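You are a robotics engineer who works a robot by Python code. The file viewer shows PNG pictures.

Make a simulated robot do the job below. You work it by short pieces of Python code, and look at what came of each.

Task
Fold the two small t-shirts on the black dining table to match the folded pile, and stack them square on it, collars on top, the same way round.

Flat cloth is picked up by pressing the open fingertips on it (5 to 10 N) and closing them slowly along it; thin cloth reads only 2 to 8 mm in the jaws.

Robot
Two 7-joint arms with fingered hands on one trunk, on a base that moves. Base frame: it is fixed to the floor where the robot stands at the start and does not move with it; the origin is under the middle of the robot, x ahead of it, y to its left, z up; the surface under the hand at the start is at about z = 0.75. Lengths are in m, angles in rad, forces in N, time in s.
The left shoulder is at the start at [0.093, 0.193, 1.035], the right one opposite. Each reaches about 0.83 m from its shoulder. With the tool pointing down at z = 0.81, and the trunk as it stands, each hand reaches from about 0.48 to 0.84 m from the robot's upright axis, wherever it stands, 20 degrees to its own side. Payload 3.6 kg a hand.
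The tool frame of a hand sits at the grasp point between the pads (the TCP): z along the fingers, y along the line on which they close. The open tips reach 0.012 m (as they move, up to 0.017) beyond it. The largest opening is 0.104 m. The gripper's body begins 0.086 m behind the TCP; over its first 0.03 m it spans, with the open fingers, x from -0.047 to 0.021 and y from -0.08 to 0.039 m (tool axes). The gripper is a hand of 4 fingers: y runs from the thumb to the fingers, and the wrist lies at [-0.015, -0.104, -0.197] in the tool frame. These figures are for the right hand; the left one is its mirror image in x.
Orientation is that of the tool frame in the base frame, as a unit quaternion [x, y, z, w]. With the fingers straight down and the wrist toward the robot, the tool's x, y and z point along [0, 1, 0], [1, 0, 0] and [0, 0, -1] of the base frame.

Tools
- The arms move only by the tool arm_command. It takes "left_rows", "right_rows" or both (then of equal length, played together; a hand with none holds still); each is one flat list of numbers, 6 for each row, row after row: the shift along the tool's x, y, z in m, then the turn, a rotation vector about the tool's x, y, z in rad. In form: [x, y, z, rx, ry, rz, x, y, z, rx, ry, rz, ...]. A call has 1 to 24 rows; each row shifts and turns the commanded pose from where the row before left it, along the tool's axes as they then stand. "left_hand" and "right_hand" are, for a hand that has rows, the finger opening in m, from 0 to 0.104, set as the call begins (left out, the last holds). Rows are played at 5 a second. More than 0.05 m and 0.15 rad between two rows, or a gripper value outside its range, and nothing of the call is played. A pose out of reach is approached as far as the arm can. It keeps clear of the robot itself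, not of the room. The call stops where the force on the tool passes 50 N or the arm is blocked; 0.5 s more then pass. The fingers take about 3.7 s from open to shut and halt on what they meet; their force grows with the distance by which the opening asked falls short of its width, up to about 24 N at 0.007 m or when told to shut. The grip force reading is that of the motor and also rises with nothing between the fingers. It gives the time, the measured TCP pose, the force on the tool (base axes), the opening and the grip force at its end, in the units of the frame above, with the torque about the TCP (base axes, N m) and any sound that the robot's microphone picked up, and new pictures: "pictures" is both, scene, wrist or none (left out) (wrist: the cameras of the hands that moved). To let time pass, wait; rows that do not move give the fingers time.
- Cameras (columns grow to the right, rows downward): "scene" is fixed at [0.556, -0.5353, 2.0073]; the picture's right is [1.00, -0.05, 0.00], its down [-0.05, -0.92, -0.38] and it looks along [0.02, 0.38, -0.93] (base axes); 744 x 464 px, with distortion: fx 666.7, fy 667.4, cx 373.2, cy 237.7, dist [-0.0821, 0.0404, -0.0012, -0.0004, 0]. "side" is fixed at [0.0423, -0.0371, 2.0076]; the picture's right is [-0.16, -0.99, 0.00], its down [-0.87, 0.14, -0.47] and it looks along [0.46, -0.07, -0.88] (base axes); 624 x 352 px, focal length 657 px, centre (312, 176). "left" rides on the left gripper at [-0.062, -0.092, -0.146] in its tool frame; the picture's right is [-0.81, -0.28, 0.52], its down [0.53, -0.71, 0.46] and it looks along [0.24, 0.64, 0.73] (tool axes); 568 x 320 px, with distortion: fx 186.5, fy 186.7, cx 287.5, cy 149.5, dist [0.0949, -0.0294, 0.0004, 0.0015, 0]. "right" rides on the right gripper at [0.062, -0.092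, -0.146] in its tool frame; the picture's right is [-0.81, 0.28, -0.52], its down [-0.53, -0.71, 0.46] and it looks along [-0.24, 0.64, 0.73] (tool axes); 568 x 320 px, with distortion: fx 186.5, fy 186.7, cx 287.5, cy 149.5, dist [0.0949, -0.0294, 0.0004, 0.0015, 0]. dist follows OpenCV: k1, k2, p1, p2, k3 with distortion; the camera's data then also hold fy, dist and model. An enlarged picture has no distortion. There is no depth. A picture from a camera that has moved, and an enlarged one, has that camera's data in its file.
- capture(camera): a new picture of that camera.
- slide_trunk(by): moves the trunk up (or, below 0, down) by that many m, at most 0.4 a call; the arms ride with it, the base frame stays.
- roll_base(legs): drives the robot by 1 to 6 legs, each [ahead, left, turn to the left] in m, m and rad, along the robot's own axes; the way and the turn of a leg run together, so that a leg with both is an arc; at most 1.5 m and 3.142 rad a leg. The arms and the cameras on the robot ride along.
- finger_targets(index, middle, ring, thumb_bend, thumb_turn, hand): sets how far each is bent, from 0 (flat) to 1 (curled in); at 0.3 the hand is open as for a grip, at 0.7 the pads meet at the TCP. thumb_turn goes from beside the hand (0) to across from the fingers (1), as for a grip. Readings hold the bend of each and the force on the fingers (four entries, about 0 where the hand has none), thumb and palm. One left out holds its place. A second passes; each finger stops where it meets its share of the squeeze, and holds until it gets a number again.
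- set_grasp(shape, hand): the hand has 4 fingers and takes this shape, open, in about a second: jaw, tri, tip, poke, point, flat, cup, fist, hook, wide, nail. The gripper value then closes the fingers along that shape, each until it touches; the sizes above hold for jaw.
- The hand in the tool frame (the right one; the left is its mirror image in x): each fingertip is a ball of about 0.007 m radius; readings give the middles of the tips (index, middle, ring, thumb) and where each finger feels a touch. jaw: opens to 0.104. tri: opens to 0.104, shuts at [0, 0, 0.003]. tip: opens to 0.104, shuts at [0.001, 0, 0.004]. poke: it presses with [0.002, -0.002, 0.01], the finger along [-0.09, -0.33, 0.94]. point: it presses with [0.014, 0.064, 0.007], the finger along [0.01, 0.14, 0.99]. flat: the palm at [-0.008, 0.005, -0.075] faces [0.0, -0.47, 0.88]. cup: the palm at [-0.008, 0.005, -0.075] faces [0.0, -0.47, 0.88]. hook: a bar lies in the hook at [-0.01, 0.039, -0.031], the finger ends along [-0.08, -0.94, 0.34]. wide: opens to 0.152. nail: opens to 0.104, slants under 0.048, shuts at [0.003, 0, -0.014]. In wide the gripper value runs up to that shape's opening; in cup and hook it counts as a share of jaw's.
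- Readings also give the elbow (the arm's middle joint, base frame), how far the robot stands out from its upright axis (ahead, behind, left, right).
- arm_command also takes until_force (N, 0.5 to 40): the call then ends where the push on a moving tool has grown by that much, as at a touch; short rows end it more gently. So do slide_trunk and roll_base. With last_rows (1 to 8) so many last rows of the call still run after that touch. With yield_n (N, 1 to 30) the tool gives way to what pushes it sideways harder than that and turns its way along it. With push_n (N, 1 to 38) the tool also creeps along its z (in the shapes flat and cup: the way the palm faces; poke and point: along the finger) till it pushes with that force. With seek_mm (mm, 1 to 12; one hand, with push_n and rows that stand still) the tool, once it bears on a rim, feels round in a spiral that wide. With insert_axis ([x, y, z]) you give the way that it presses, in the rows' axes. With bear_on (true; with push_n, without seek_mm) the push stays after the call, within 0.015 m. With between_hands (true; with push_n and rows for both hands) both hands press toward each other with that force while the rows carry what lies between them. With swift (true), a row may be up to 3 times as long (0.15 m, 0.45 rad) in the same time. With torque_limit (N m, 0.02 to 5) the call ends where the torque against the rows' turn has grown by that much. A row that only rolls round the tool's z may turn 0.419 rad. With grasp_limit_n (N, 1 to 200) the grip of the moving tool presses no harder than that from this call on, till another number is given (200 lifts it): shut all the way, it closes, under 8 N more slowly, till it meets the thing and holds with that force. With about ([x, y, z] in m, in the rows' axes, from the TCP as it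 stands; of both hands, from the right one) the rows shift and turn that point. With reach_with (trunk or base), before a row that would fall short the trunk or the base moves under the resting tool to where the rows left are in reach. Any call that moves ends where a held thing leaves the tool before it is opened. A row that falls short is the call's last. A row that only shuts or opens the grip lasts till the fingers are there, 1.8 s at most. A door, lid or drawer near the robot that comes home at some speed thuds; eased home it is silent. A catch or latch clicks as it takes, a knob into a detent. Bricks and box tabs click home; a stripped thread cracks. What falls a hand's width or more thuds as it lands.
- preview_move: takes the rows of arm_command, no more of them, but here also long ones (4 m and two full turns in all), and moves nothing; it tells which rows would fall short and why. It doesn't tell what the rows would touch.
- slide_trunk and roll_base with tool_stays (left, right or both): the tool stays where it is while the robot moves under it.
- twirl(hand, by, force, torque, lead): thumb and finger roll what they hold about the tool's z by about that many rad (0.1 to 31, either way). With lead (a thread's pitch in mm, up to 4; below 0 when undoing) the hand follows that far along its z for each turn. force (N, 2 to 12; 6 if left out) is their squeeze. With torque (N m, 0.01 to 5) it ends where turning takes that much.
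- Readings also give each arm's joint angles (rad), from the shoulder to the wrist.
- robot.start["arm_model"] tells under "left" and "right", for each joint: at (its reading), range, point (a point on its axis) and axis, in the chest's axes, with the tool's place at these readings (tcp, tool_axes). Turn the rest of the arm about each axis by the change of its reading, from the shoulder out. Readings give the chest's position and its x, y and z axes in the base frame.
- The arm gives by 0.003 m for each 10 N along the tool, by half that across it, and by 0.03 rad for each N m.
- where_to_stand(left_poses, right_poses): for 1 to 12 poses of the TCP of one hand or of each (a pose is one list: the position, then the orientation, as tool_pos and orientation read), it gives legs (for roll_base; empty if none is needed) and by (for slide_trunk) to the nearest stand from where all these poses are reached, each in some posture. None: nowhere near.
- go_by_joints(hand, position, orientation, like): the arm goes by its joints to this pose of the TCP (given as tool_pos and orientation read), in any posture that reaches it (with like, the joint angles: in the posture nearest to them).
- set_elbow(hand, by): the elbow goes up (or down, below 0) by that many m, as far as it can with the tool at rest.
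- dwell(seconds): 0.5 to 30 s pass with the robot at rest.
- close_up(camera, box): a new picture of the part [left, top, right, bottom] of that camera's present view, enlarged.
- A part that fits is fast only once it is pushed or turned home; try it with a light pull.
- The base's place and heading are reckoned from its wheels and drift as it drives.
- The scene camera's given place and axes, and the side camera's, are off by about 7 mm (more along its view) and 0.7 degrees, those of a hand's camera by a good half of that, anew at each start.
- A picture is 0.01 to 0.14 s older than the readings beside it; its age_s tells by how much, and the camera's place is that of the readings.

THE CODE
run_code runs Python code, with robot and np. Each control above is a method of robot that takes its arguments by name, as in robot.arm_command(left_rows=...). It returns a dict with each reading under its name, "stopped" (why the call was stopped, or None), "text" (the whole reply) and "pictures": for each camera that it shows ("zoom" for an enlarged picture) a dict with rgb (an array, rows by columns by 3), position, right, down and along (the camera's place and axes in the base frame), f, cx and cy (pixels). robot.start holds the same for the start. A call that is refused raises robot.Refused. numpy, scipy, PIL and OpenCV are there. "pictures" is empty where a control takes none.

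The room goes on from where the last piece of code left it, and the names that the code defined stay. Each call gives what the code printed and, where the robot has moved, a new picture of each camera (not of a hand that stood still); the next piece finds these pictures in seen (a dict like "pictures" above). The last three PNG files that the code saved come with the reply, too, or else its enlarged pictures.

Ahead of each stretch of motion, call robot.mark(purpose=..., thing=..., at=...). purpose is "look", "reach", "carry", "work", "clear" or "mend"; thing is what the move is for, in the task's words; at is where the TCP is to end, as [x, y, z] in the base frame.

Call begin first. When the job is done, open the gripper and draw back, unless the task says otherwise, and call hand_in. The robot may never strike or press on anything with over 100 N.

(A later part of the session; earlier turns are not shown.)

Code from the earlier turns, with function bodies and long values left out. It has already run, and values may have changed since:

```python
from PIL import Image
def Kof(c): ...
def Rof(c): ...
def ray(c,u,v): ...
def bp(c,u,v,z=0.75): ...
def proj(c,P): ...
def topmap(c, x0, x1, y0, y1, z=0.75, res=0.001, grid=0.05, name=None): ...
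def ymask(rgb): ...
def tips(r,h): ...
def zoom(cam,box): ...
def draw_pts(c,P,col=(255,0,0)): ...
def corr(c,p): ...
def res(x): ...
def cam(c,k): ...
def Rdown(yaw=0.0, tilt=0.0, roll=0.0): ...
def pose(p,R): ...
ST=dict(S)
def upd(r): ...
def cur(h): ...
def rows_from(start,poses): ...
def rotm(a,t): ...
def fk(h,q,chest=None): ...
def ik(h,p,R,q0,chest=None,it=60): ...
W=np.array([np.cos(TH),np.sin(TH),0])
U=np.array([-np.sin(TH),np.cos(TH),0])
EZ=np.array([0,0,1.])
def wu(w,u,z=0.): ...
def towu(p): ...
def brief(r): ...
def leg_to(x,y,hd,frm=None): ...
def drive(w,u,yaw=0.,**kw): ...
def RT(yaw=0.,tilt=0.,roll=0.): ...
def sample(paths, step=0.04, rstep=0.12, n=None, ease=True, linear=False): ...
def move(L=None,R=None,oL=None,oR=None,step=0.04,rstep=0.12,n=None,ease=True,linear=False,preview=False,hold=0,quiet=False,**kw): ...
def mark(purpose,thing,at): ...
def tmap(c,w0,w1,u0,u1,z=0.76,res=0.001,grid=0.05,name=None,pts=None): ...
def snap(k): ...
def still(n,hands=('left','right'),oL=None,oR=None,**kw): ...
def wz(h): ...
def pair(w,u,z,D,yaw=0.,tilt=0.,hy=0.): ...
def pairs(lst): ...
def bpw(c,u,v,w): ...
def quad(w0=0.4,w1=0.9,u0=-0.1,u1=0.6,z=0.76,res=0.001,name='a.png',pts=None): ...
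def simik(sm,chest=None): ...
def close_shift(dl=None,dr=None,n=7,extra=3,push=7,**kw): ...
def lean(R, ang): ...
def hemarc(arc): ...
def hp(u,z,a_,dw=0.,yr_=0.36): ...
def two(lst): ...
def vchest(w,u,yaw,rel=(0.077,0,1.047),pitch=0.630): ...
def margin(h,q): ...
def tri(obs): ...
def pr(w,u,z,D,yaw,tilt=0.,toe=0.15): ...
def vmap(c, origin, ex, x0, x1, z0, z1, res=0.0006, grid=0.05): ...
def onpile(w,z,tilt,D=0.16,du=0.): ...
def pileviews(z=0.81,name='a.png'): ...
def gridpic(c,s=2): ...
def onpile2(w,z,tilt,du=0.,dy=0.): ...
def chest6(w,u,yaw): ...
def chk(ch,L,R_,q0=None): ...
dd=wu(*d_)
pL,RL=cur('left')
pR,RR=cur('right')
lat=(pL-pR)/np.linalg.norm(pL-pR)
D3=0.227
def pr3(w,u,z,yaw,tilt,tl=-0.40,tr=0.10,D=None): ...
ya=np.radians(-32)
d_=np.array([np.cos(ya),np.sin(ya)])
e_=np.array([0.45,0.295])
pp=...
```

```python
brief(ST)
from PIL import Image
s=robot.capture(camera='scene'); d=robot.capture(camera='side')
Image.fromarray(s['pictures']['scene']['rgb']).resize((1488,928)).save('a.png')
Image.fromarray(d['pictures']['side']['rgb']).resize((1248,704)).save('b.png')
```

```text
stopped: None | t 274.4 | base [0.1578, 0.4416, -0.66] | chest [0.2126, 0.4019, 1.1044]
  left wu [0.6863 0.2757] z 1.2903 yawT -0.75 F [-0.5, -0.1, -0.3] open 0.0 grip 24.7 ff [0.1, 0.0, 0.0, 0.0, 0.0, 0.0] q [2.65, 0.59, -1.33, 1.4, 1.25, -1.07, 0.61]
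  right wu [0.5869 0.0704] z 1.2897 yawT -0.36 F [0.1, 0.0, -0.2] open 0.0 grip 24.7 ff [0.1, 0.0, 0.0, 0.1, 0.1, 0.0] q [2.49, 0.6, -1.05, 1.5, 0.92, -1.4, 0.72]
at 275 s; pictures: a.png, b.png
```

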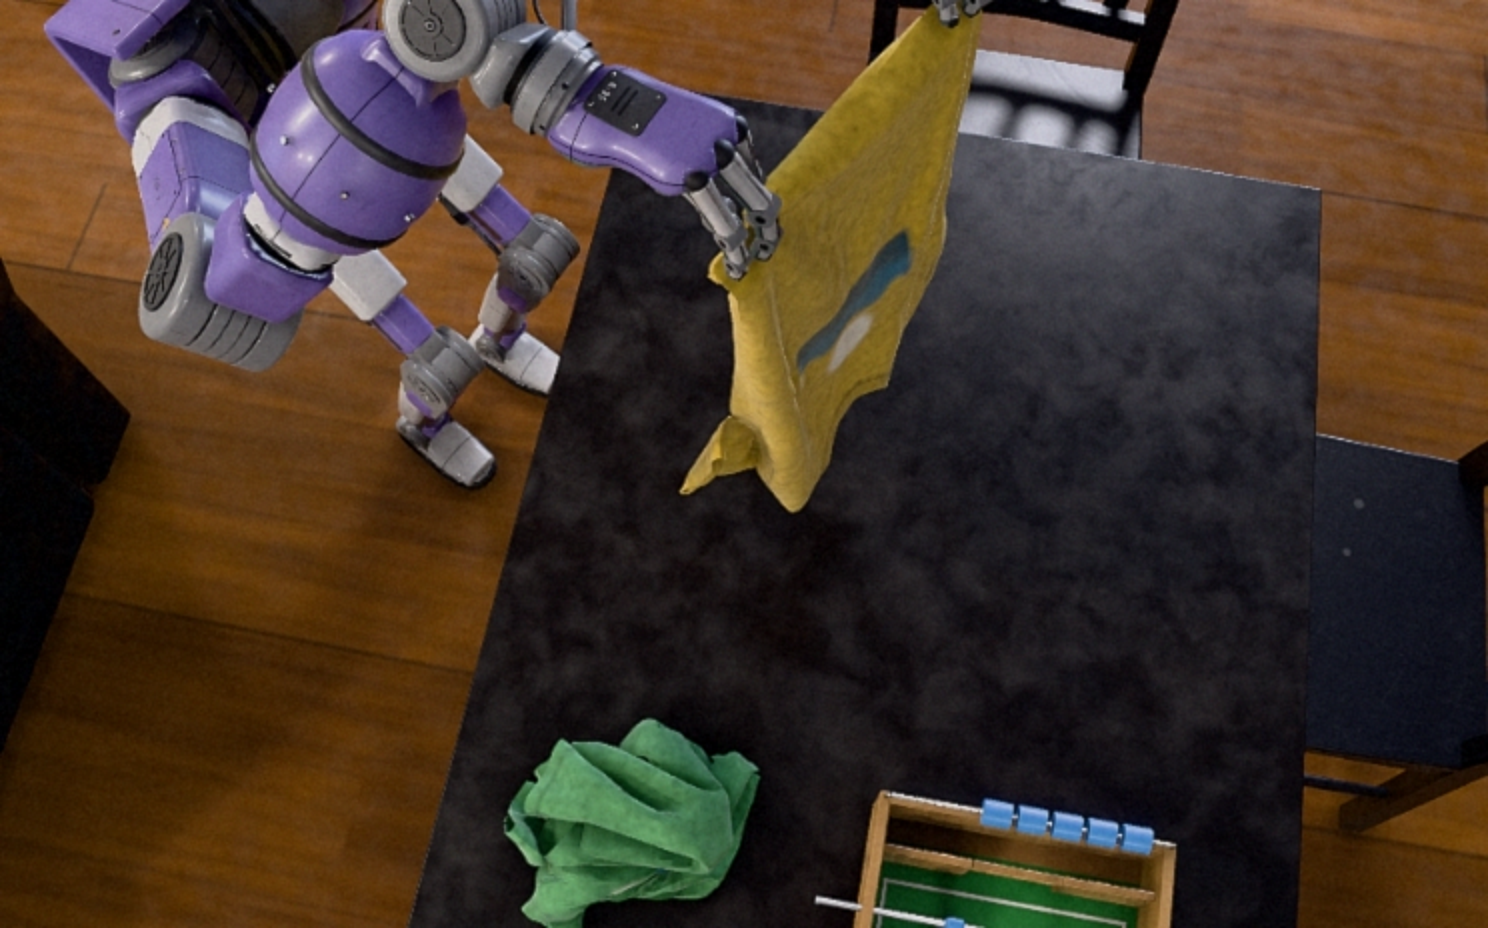

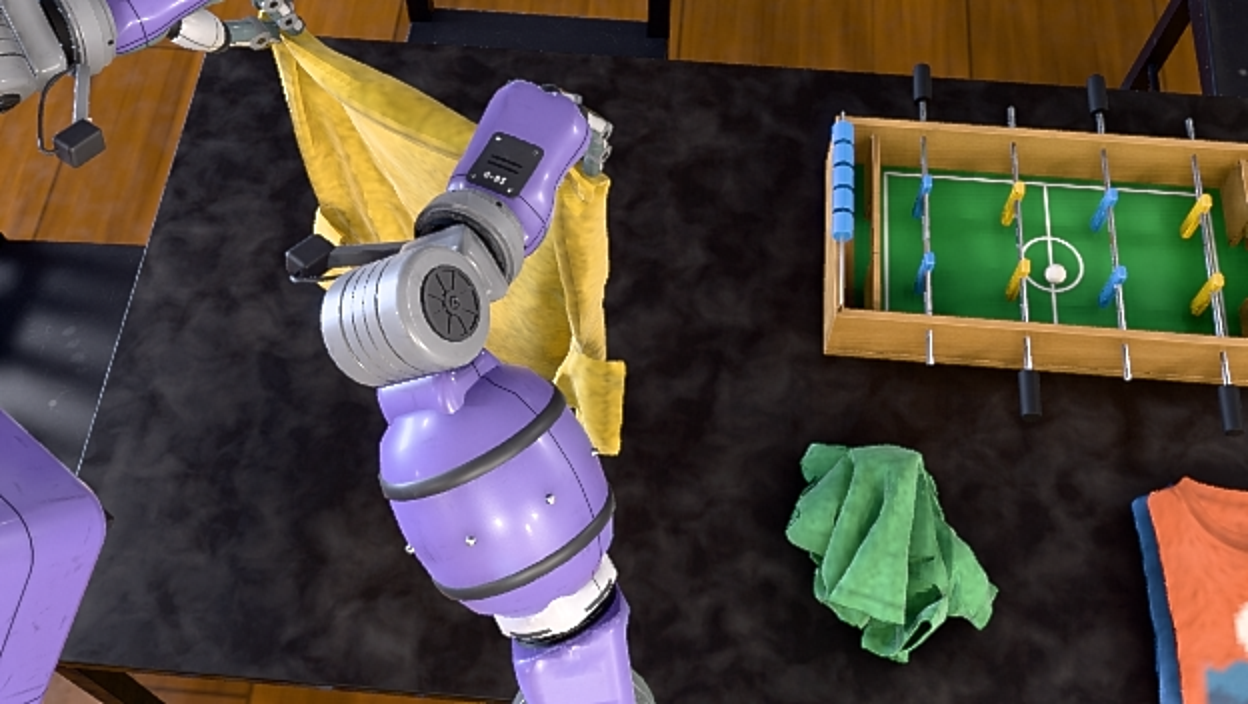

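```python
ya=np.radians(-32); d_=np.array([np.cos(ya),np.sin(ya)]); e_=np.array([0.45,0.295]); smax=0.39
mark('mend','yellow t-shirt',wu(0.45,0.295,0.778))
r=move(**two([pr3(*(e_+d_*s),z_,ya,t_,-0.3) for s,z_,t_ in((smax-0.04,1.275,0.75),(smax,1.235,0.85),(smax-0.05,1.185,0.75),(smax-0.11,1.135,0.6),(0.16,0.965,0.35),(0.04,0.815,0.1),(0.0,0.778,0.0))]))
quad(0.3,1.0,-0.2,0.6,res=0.0012)
```

```text
stopped: None | t 280.7 | base [0.1578, 0.4415, -0.66] | chest [0.2126, 0.4016, 1.1048]
  left wu [0.5105 0.3916] z 0.7775 yawT -0.86 F [-0.3, -0.2, -0.2] open 0.0 grip 23.8 ff [0.1, 0.0, 0.1, 0.0, 0.0, 0.1] q [1.83, 1.01, -1.66, 2.28, 0.64, -1.03, 1.07]
  right wu [0.3893 0.1988] z 0.7781 yawT -0.46 F [0.1, 0.0, 0.0] open 0.0 grip 24.1 ff [0.0, 0.0, 0.0, 0.1, 0.1, 0.0] q [1.57, 0.84, -1.46, 2.41, 0.43, -1.62, 1.53]
at 282 s; pictures: scene, right, left, side, a.png
```

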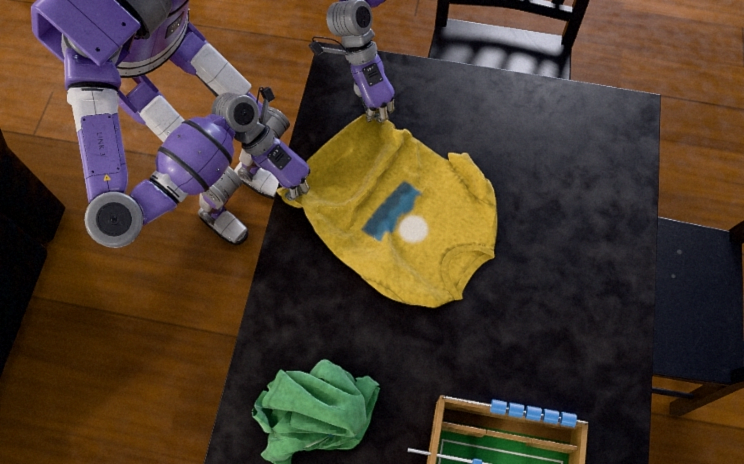

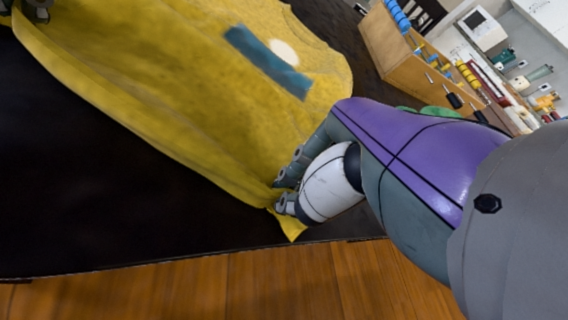

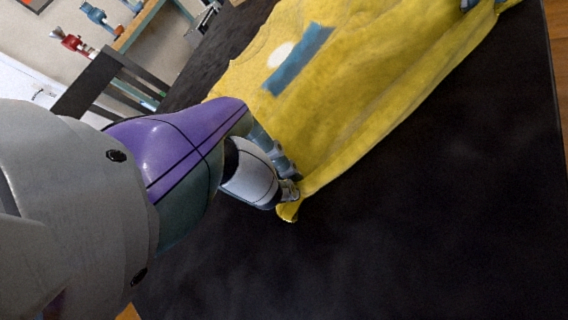

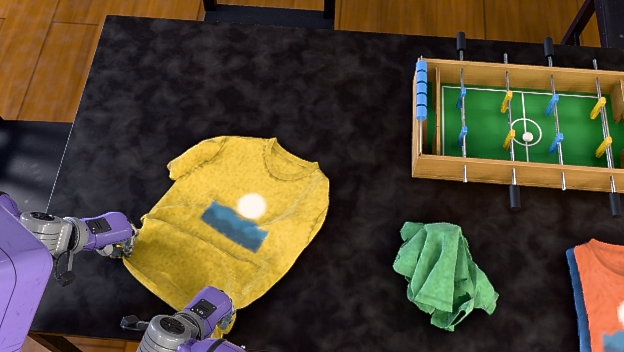

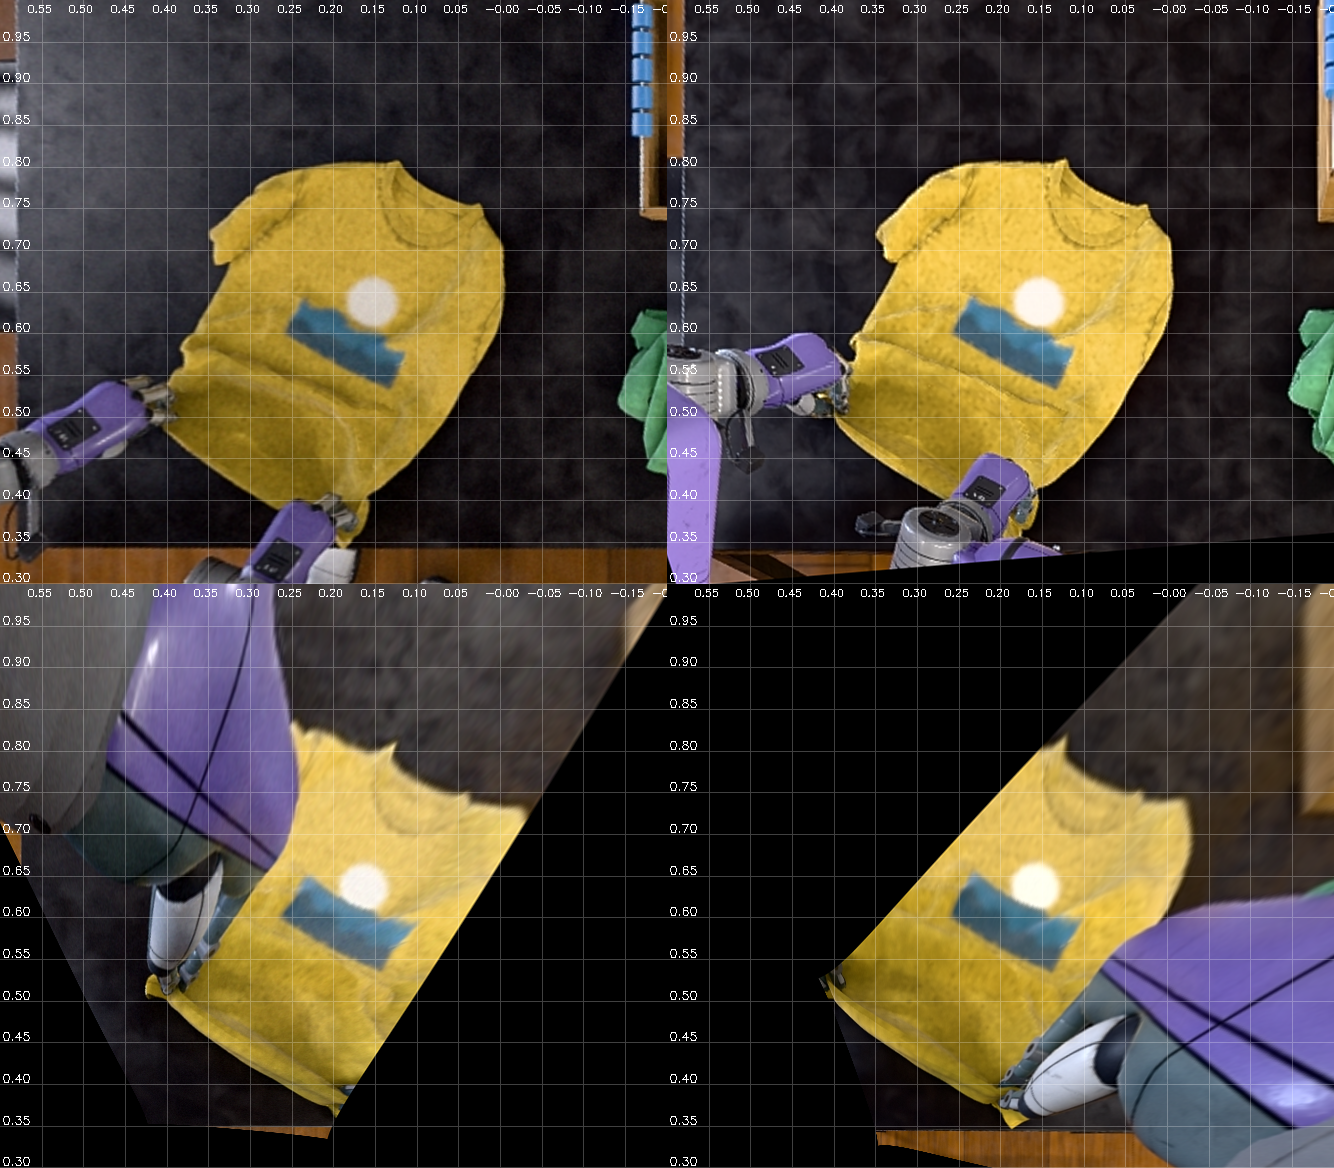

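```python
z1=robot.close_up(camera='side',box=[100,170,280,350])['pictures']['zoom']['rgb']
z2=robot.close_up(camera='scene',box=[260,90,440,270])['pictures']['zoom']['rgb']
z3=robot.close_up(camera='left',box=[220,60,460,260])['pictures']['zoom']['rgb']
z4=robot.close_up(camera='right',box=[100,80,340,280])['pictures']['zoom']['rgb']
def rs(a,h): return np.array(Image.fromarray(a).resize((int(a.shape[1]*h/a.shape[0]),h)))
Image.fromarray(np.hstack([rs(z1,700),rs(z2,700)])).save('a.png')
Image.fromarray(np.hstack([rs(z3,600),rs(z4,600)])).save('b.png')
```

```text
at 282 s; pictures: none, as the robot has not moved
```

View a.png

```text
The path a.png is not an absolute path, it should start with `/`. Maybe you meant /a.png?
```

```python
import os
print(os.getcwd(), [f for f in os.listdir('.') if f.endswith('png')])
Image.fromarray(np.hstack([rs(z1,700),rs(z2,700)])).save('c.png')
Image.fromarray(np.hstack([rs(z3,600),rs(z4,600)])).save('d.png')
print(z1.shape,z2.shape,z3.shape,z4.shape)
```

```text
/workdir/runs/start0 ['a.png', 'c.png', 'b.png']
(352, 624, 3) (462, 744, 3) (319, 568, 3) (319, 568, 3)
at 282 s; pictures: none, as the robot has not moved
```

View /workdir/runs/start0/c.png

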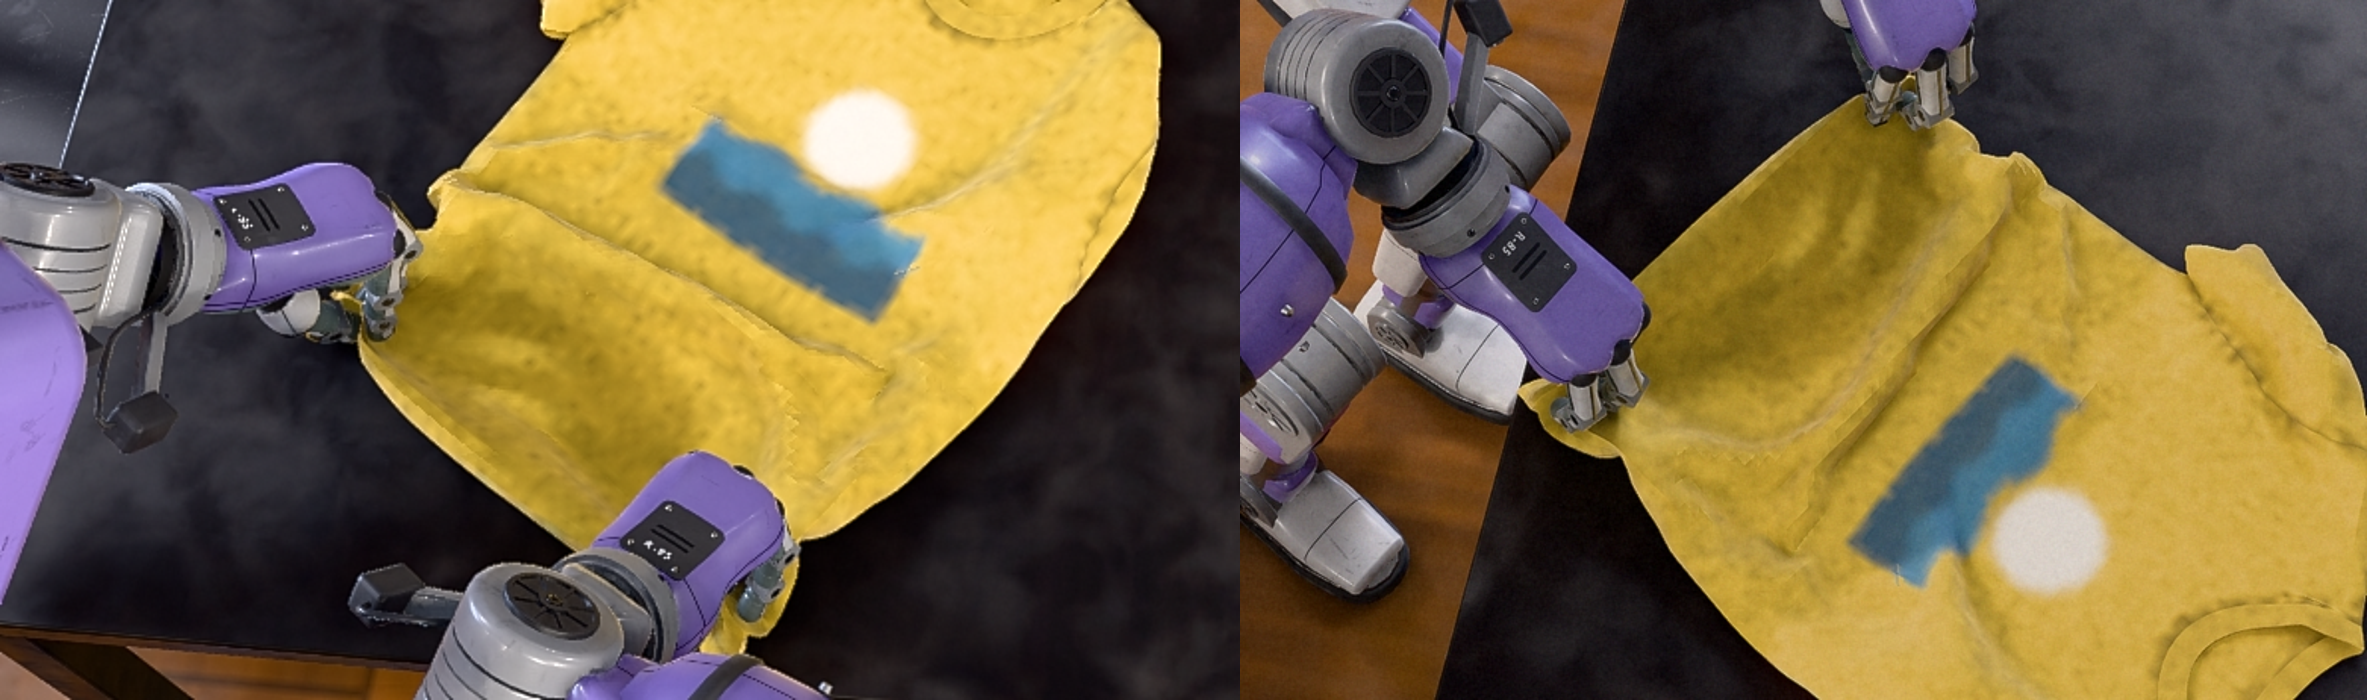

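View /workdir/runs/start0/d.png

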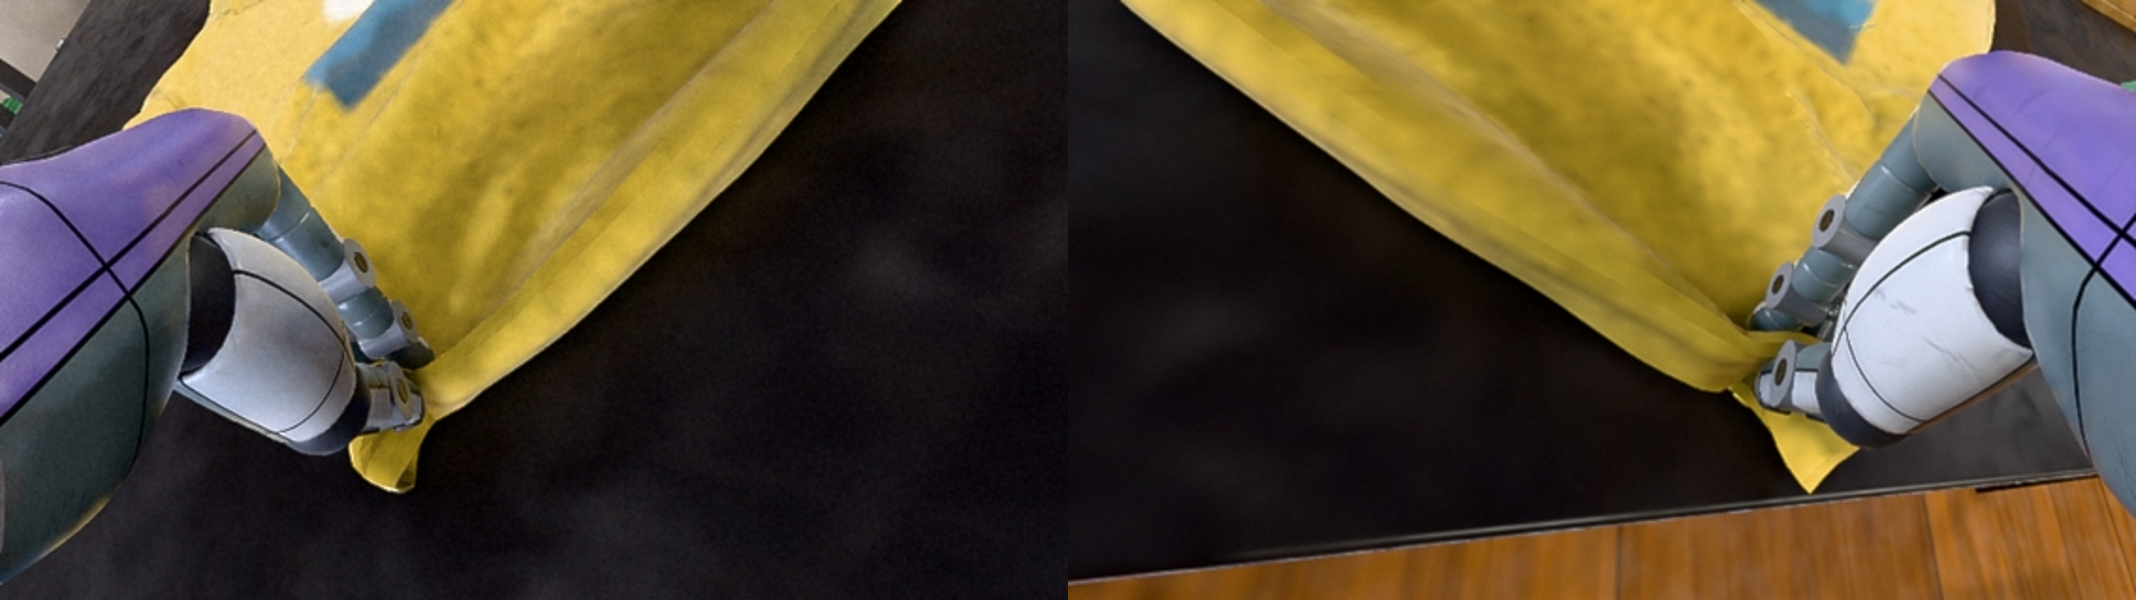

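```python
print(D3)
for t_ in (0.0,-0.25,-0.4):
    move(**two([pr3(0.445,0.335,0.790,np.radians(-36),t_/2,-0.3),pr3(0.44,0.378,0.785,np.radians(-41),t_,-0.3)]),preview=True)
```

```text
0.227
N 3 ['every row is in reach']
N 3 ['every row is in reach']
N 5 ['every row is in reach']
at 282 s; pictures: scene, side
```

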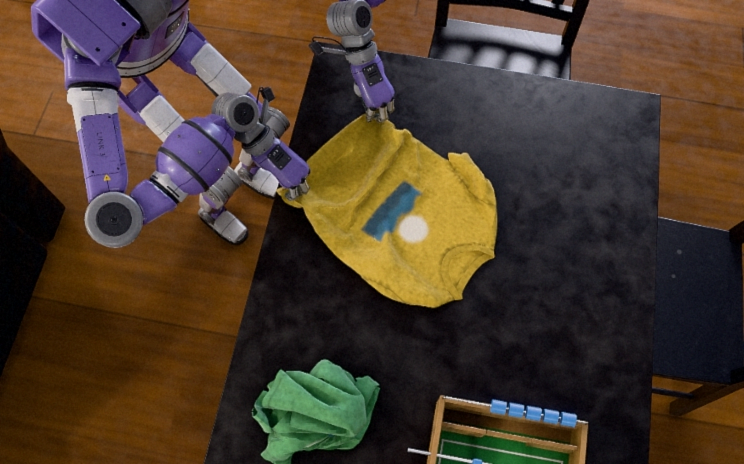

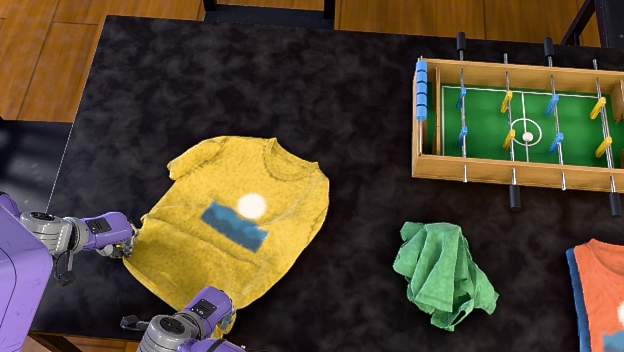

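```python
P=two([pr3(0.445,0.35,0.790,np.radians(-37),-0.08,-0.27,0.15),pr3(0.447,0.42,0.780,np.radians(-45),-0.15,-0.22,0.22)])
sm=move(**P,preview=True,step=0.025)
pv=robot.preview_move(**{h+'_rows':rows_from(cur(h),sm[h]) for h in sm})
if 'every row is in reach' in pv['text']:
    mark('mend','yellow t-shirt',wu(0.447,0.42,0.78))
    r=move(**P,step=0.025)
    quad(0.3,0.9,-0.1,0.6,res=0.001)
```

```text
N 7 ['every row is in reach']
stopped: None | t 283.6 | base [0.1578, 0.4415, -0.66] | chest [0.2125, 0.4014, 1.1041]
  left wu [0.5267 0.5005] z 0.7801 yawT -1.00 F [-0.2, -0.2, 0.4] open 0.0 grip 24.4 ff [0.1, 0.1, 0.0, 0.0, 0.0, 0.0] q [1.92, 1.32, -1.7, 2.24, 1.07, -0.88, 0.48]
  right wu [0.3664 0.3395] z 0.7805 yawT -0.56 F [-0.1, 0.2, 0.0] open 0.0 grip 23.7 ff [0.0, 0.0, 0.0, 0.1, 0.0, 0.0] q [1.69, 0.33, -1.62, 2.34, 0.66, -1.96, 2.0]
at 284 s; pictures: scene, right, left, side, a.png
```

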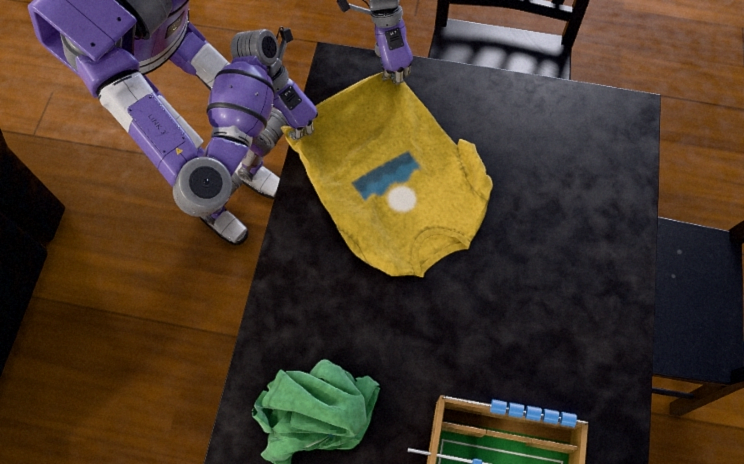

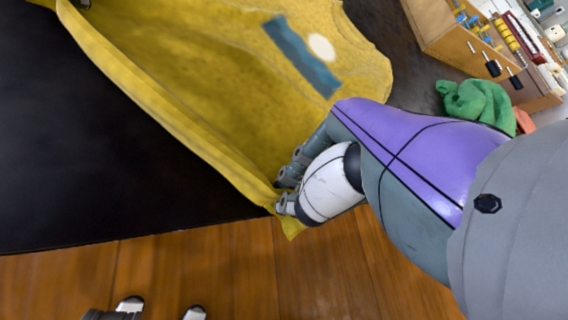

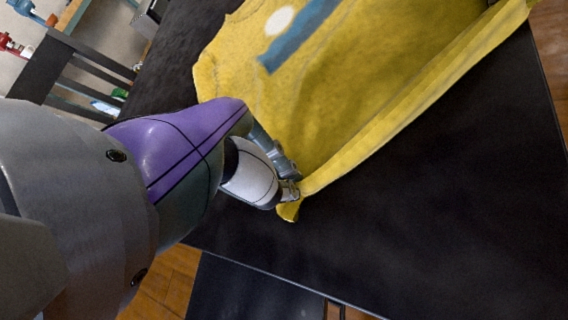

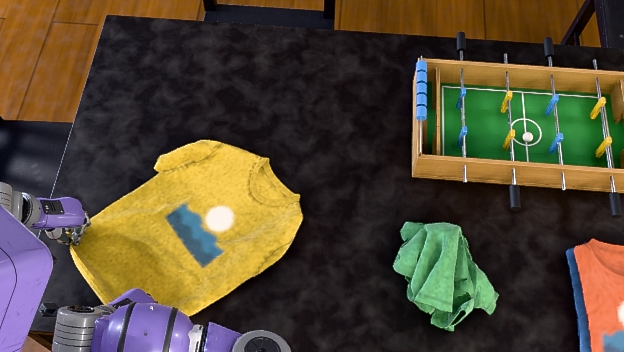

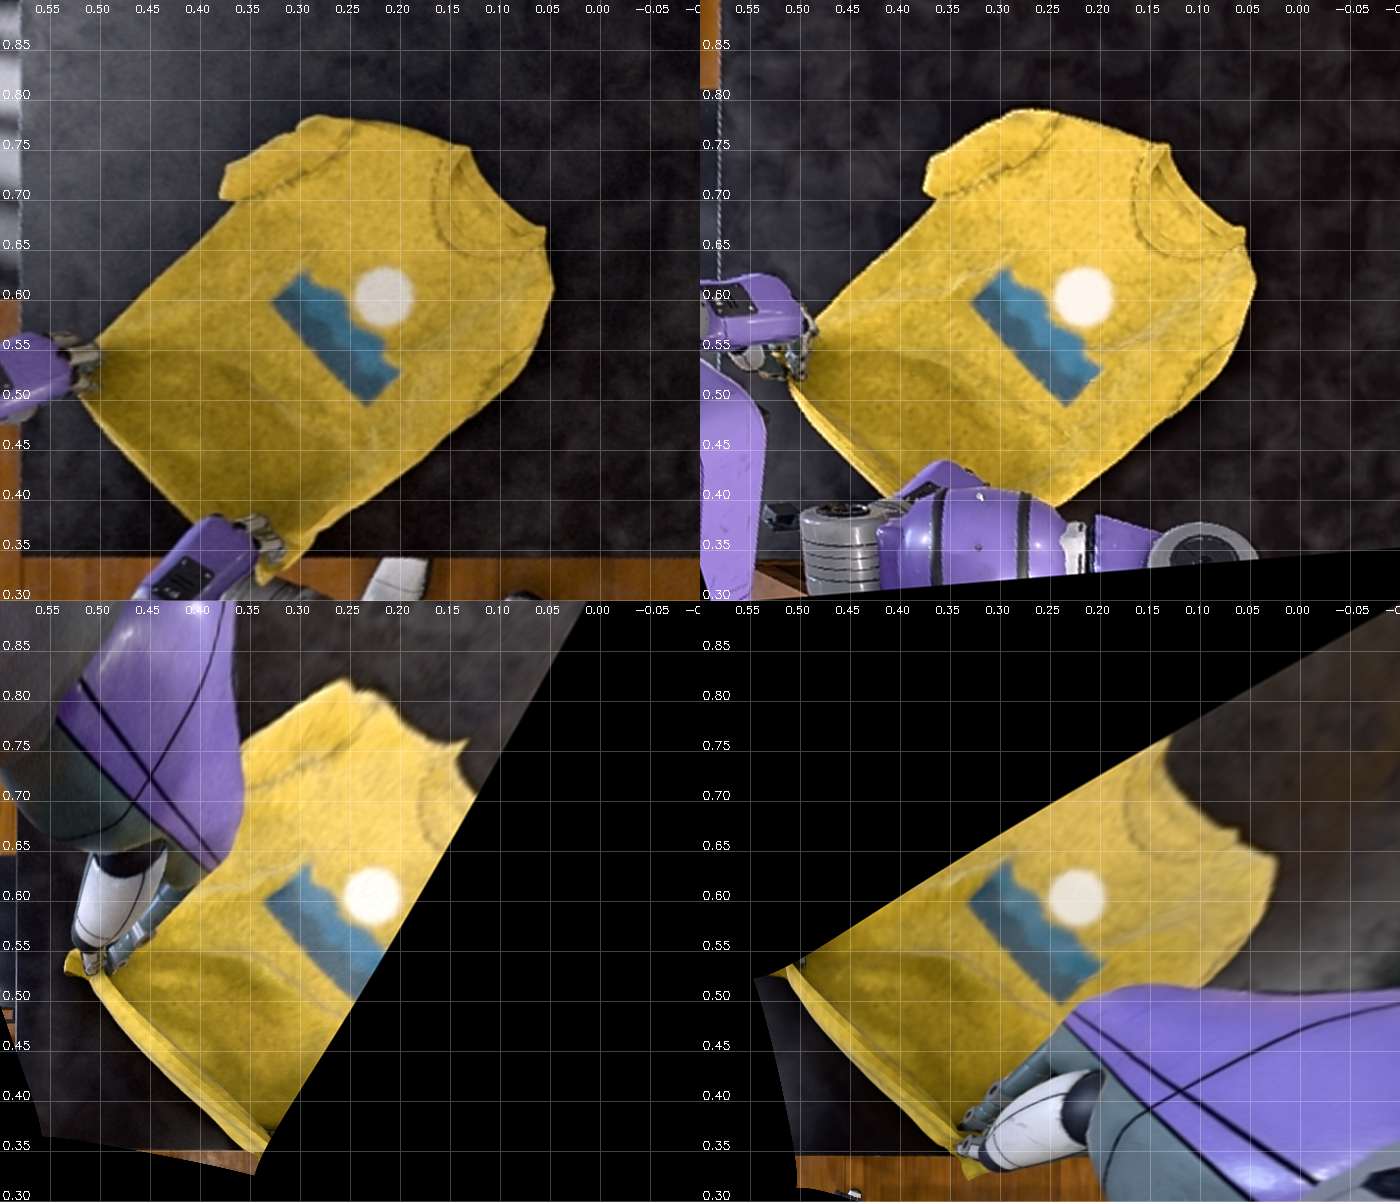

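```python
mark('clear','yellow t-shirt',wu(0.447,0.42,0.88))
r=move(**two([pr3(0.443,0.425,0.779,np.radians(-45),-0.12,-0.22,0.22),pr3(0.440,0.428,0.783,np.radians(-45),-0.1,-0.22,0.22)]),oL=0.045,oR=0.045,n=6,quiet=True)
L=[(wu(0.53,0.52,0.83),RT(-0.9,0.0)),(wu(0.56,0.60,0.92),RT(-0.3,0.15))]
R_=[(wu(0.365,0.33,0.83),RT(-0.5,0.0)),(wu(0.46,0.10,0.94),RT(-0.1,0.15))]
r=move(L=L,R=R_)
quad(0.3,0.9,-0.1,0.6,res=0.001)
```

```text
stopped: None | t 286.8 | base [0.1578, 0.4415, -0.66] | chest [0.2128, 0.4015, 1.1043]
  left wu [0.5366 0.5305] z 0.8535 yawT -0.80 F [-0.5, -0.6, 0.0] open 0.0455 grip 0.1 ff [0.0, 0.0, 0.1, 0.0, 0.0, 0.0] q [1.99, 1.57, -1.61, 2.41, 1.05, -0.86, 0.62]
  right wu [0.372  0.3152] z 0.8494 yawT -0.45 F [0.1, 0.1, 0.0] open 0.0451 grip 0.1 ff [0.0, 0.1, 0.0, 0.0, 0.0, 0.1] q [2.22, 0.32, -1.84, 2.51, 0.88, -1.78, 2.23]
['right hand out of reach, approached as far as the arm can: row 3 (row 3: joint 4 at its end (1 is at the shoulder); short by 0.01 m and 0.017 rad)']
at 287 s; pictures: scene, right, left, side, a.png
```

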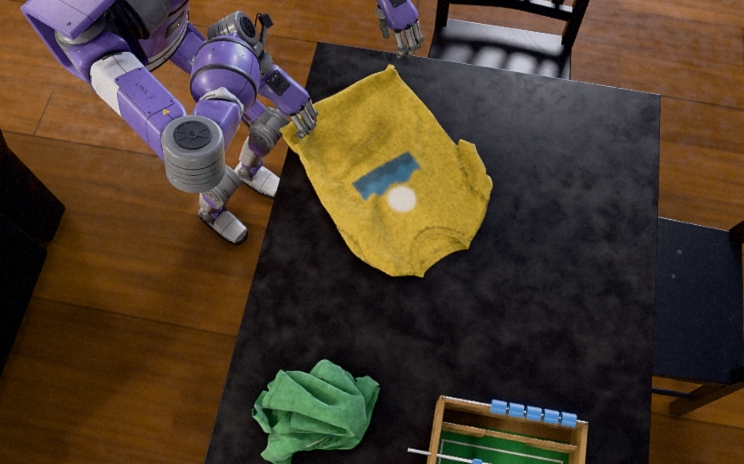

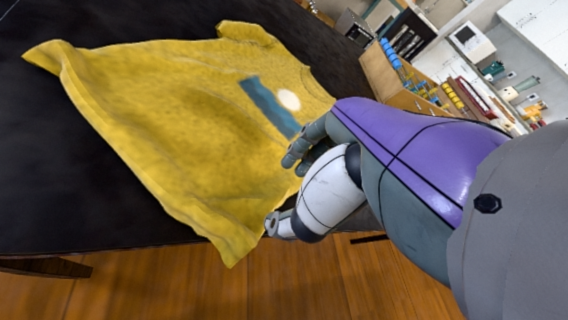

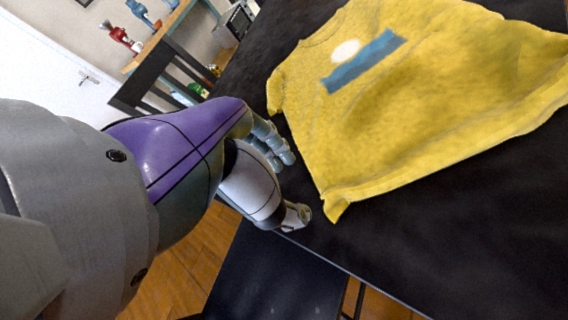

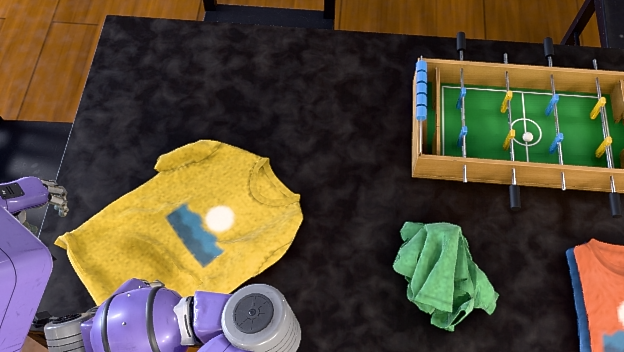

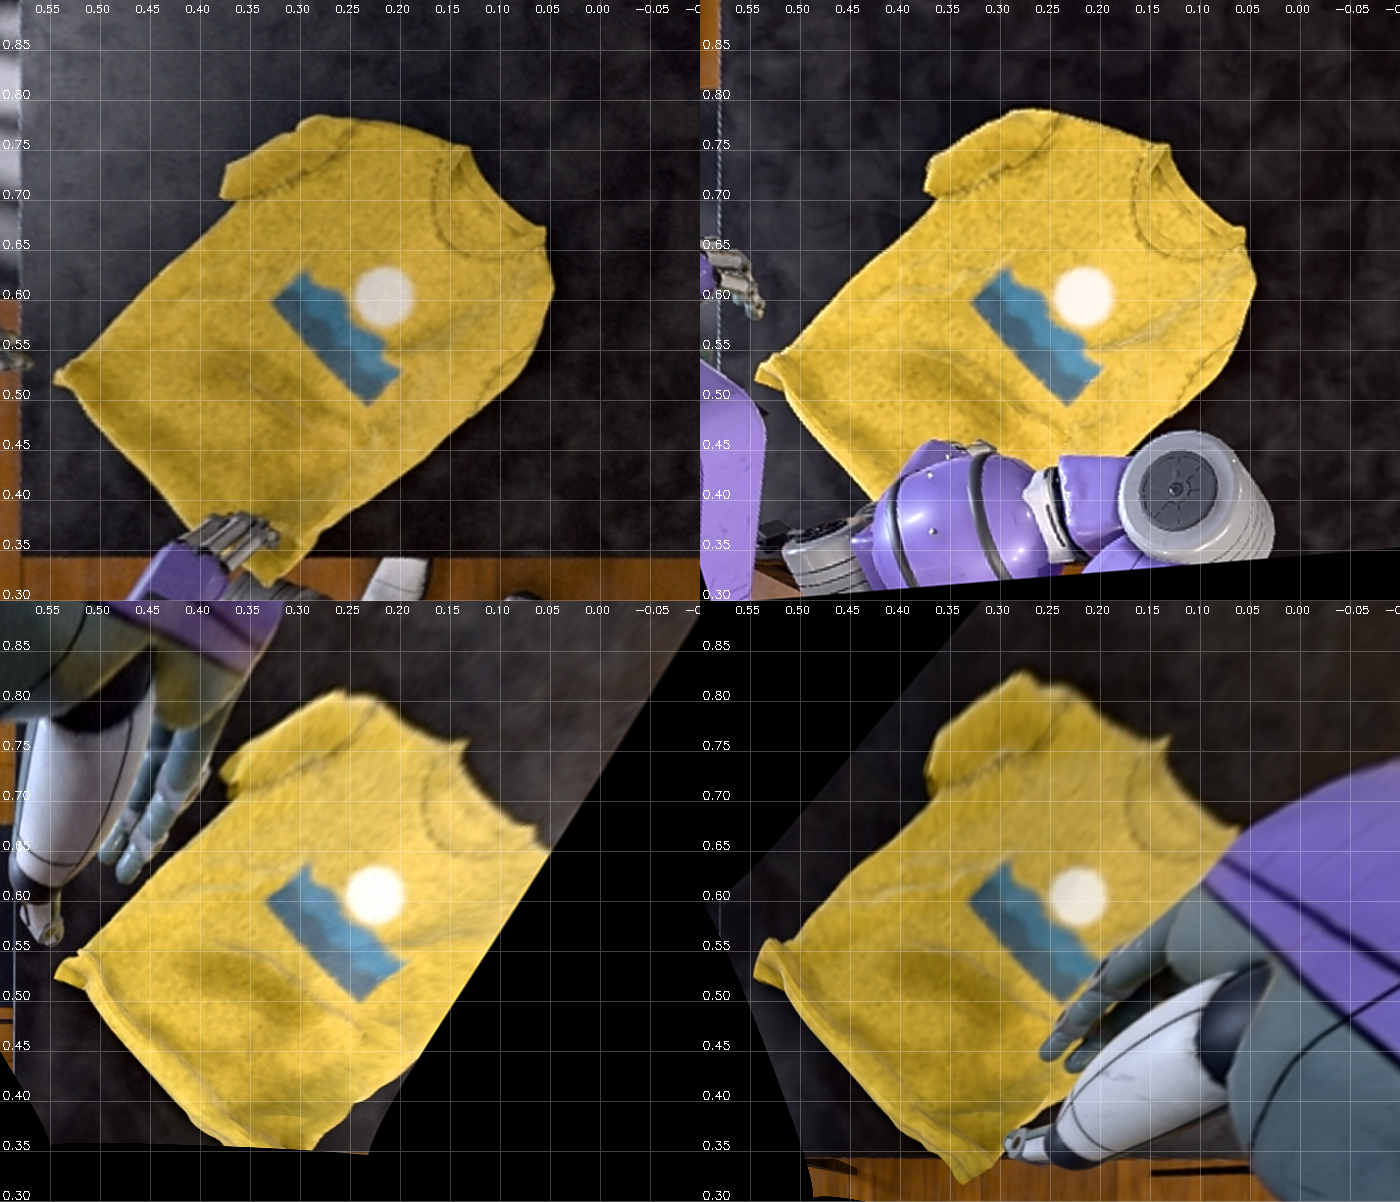

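```python
z3=zoom('left',[300,20,568,240])['rgb']; z4=zoom('right',[0,20,300,280])['rgb']
Image.fromarray(rs(z3,800)).save('c.png'); Image.fromarray(rs(z4,800)).save('d.png')
z3=zoom('right',[10,20,150,160])['rgb']; Image.fromarray(rs(z3,800)).save('a.png')
```

```text
at 287 s; pictures: c.png, d.png, a.png
```

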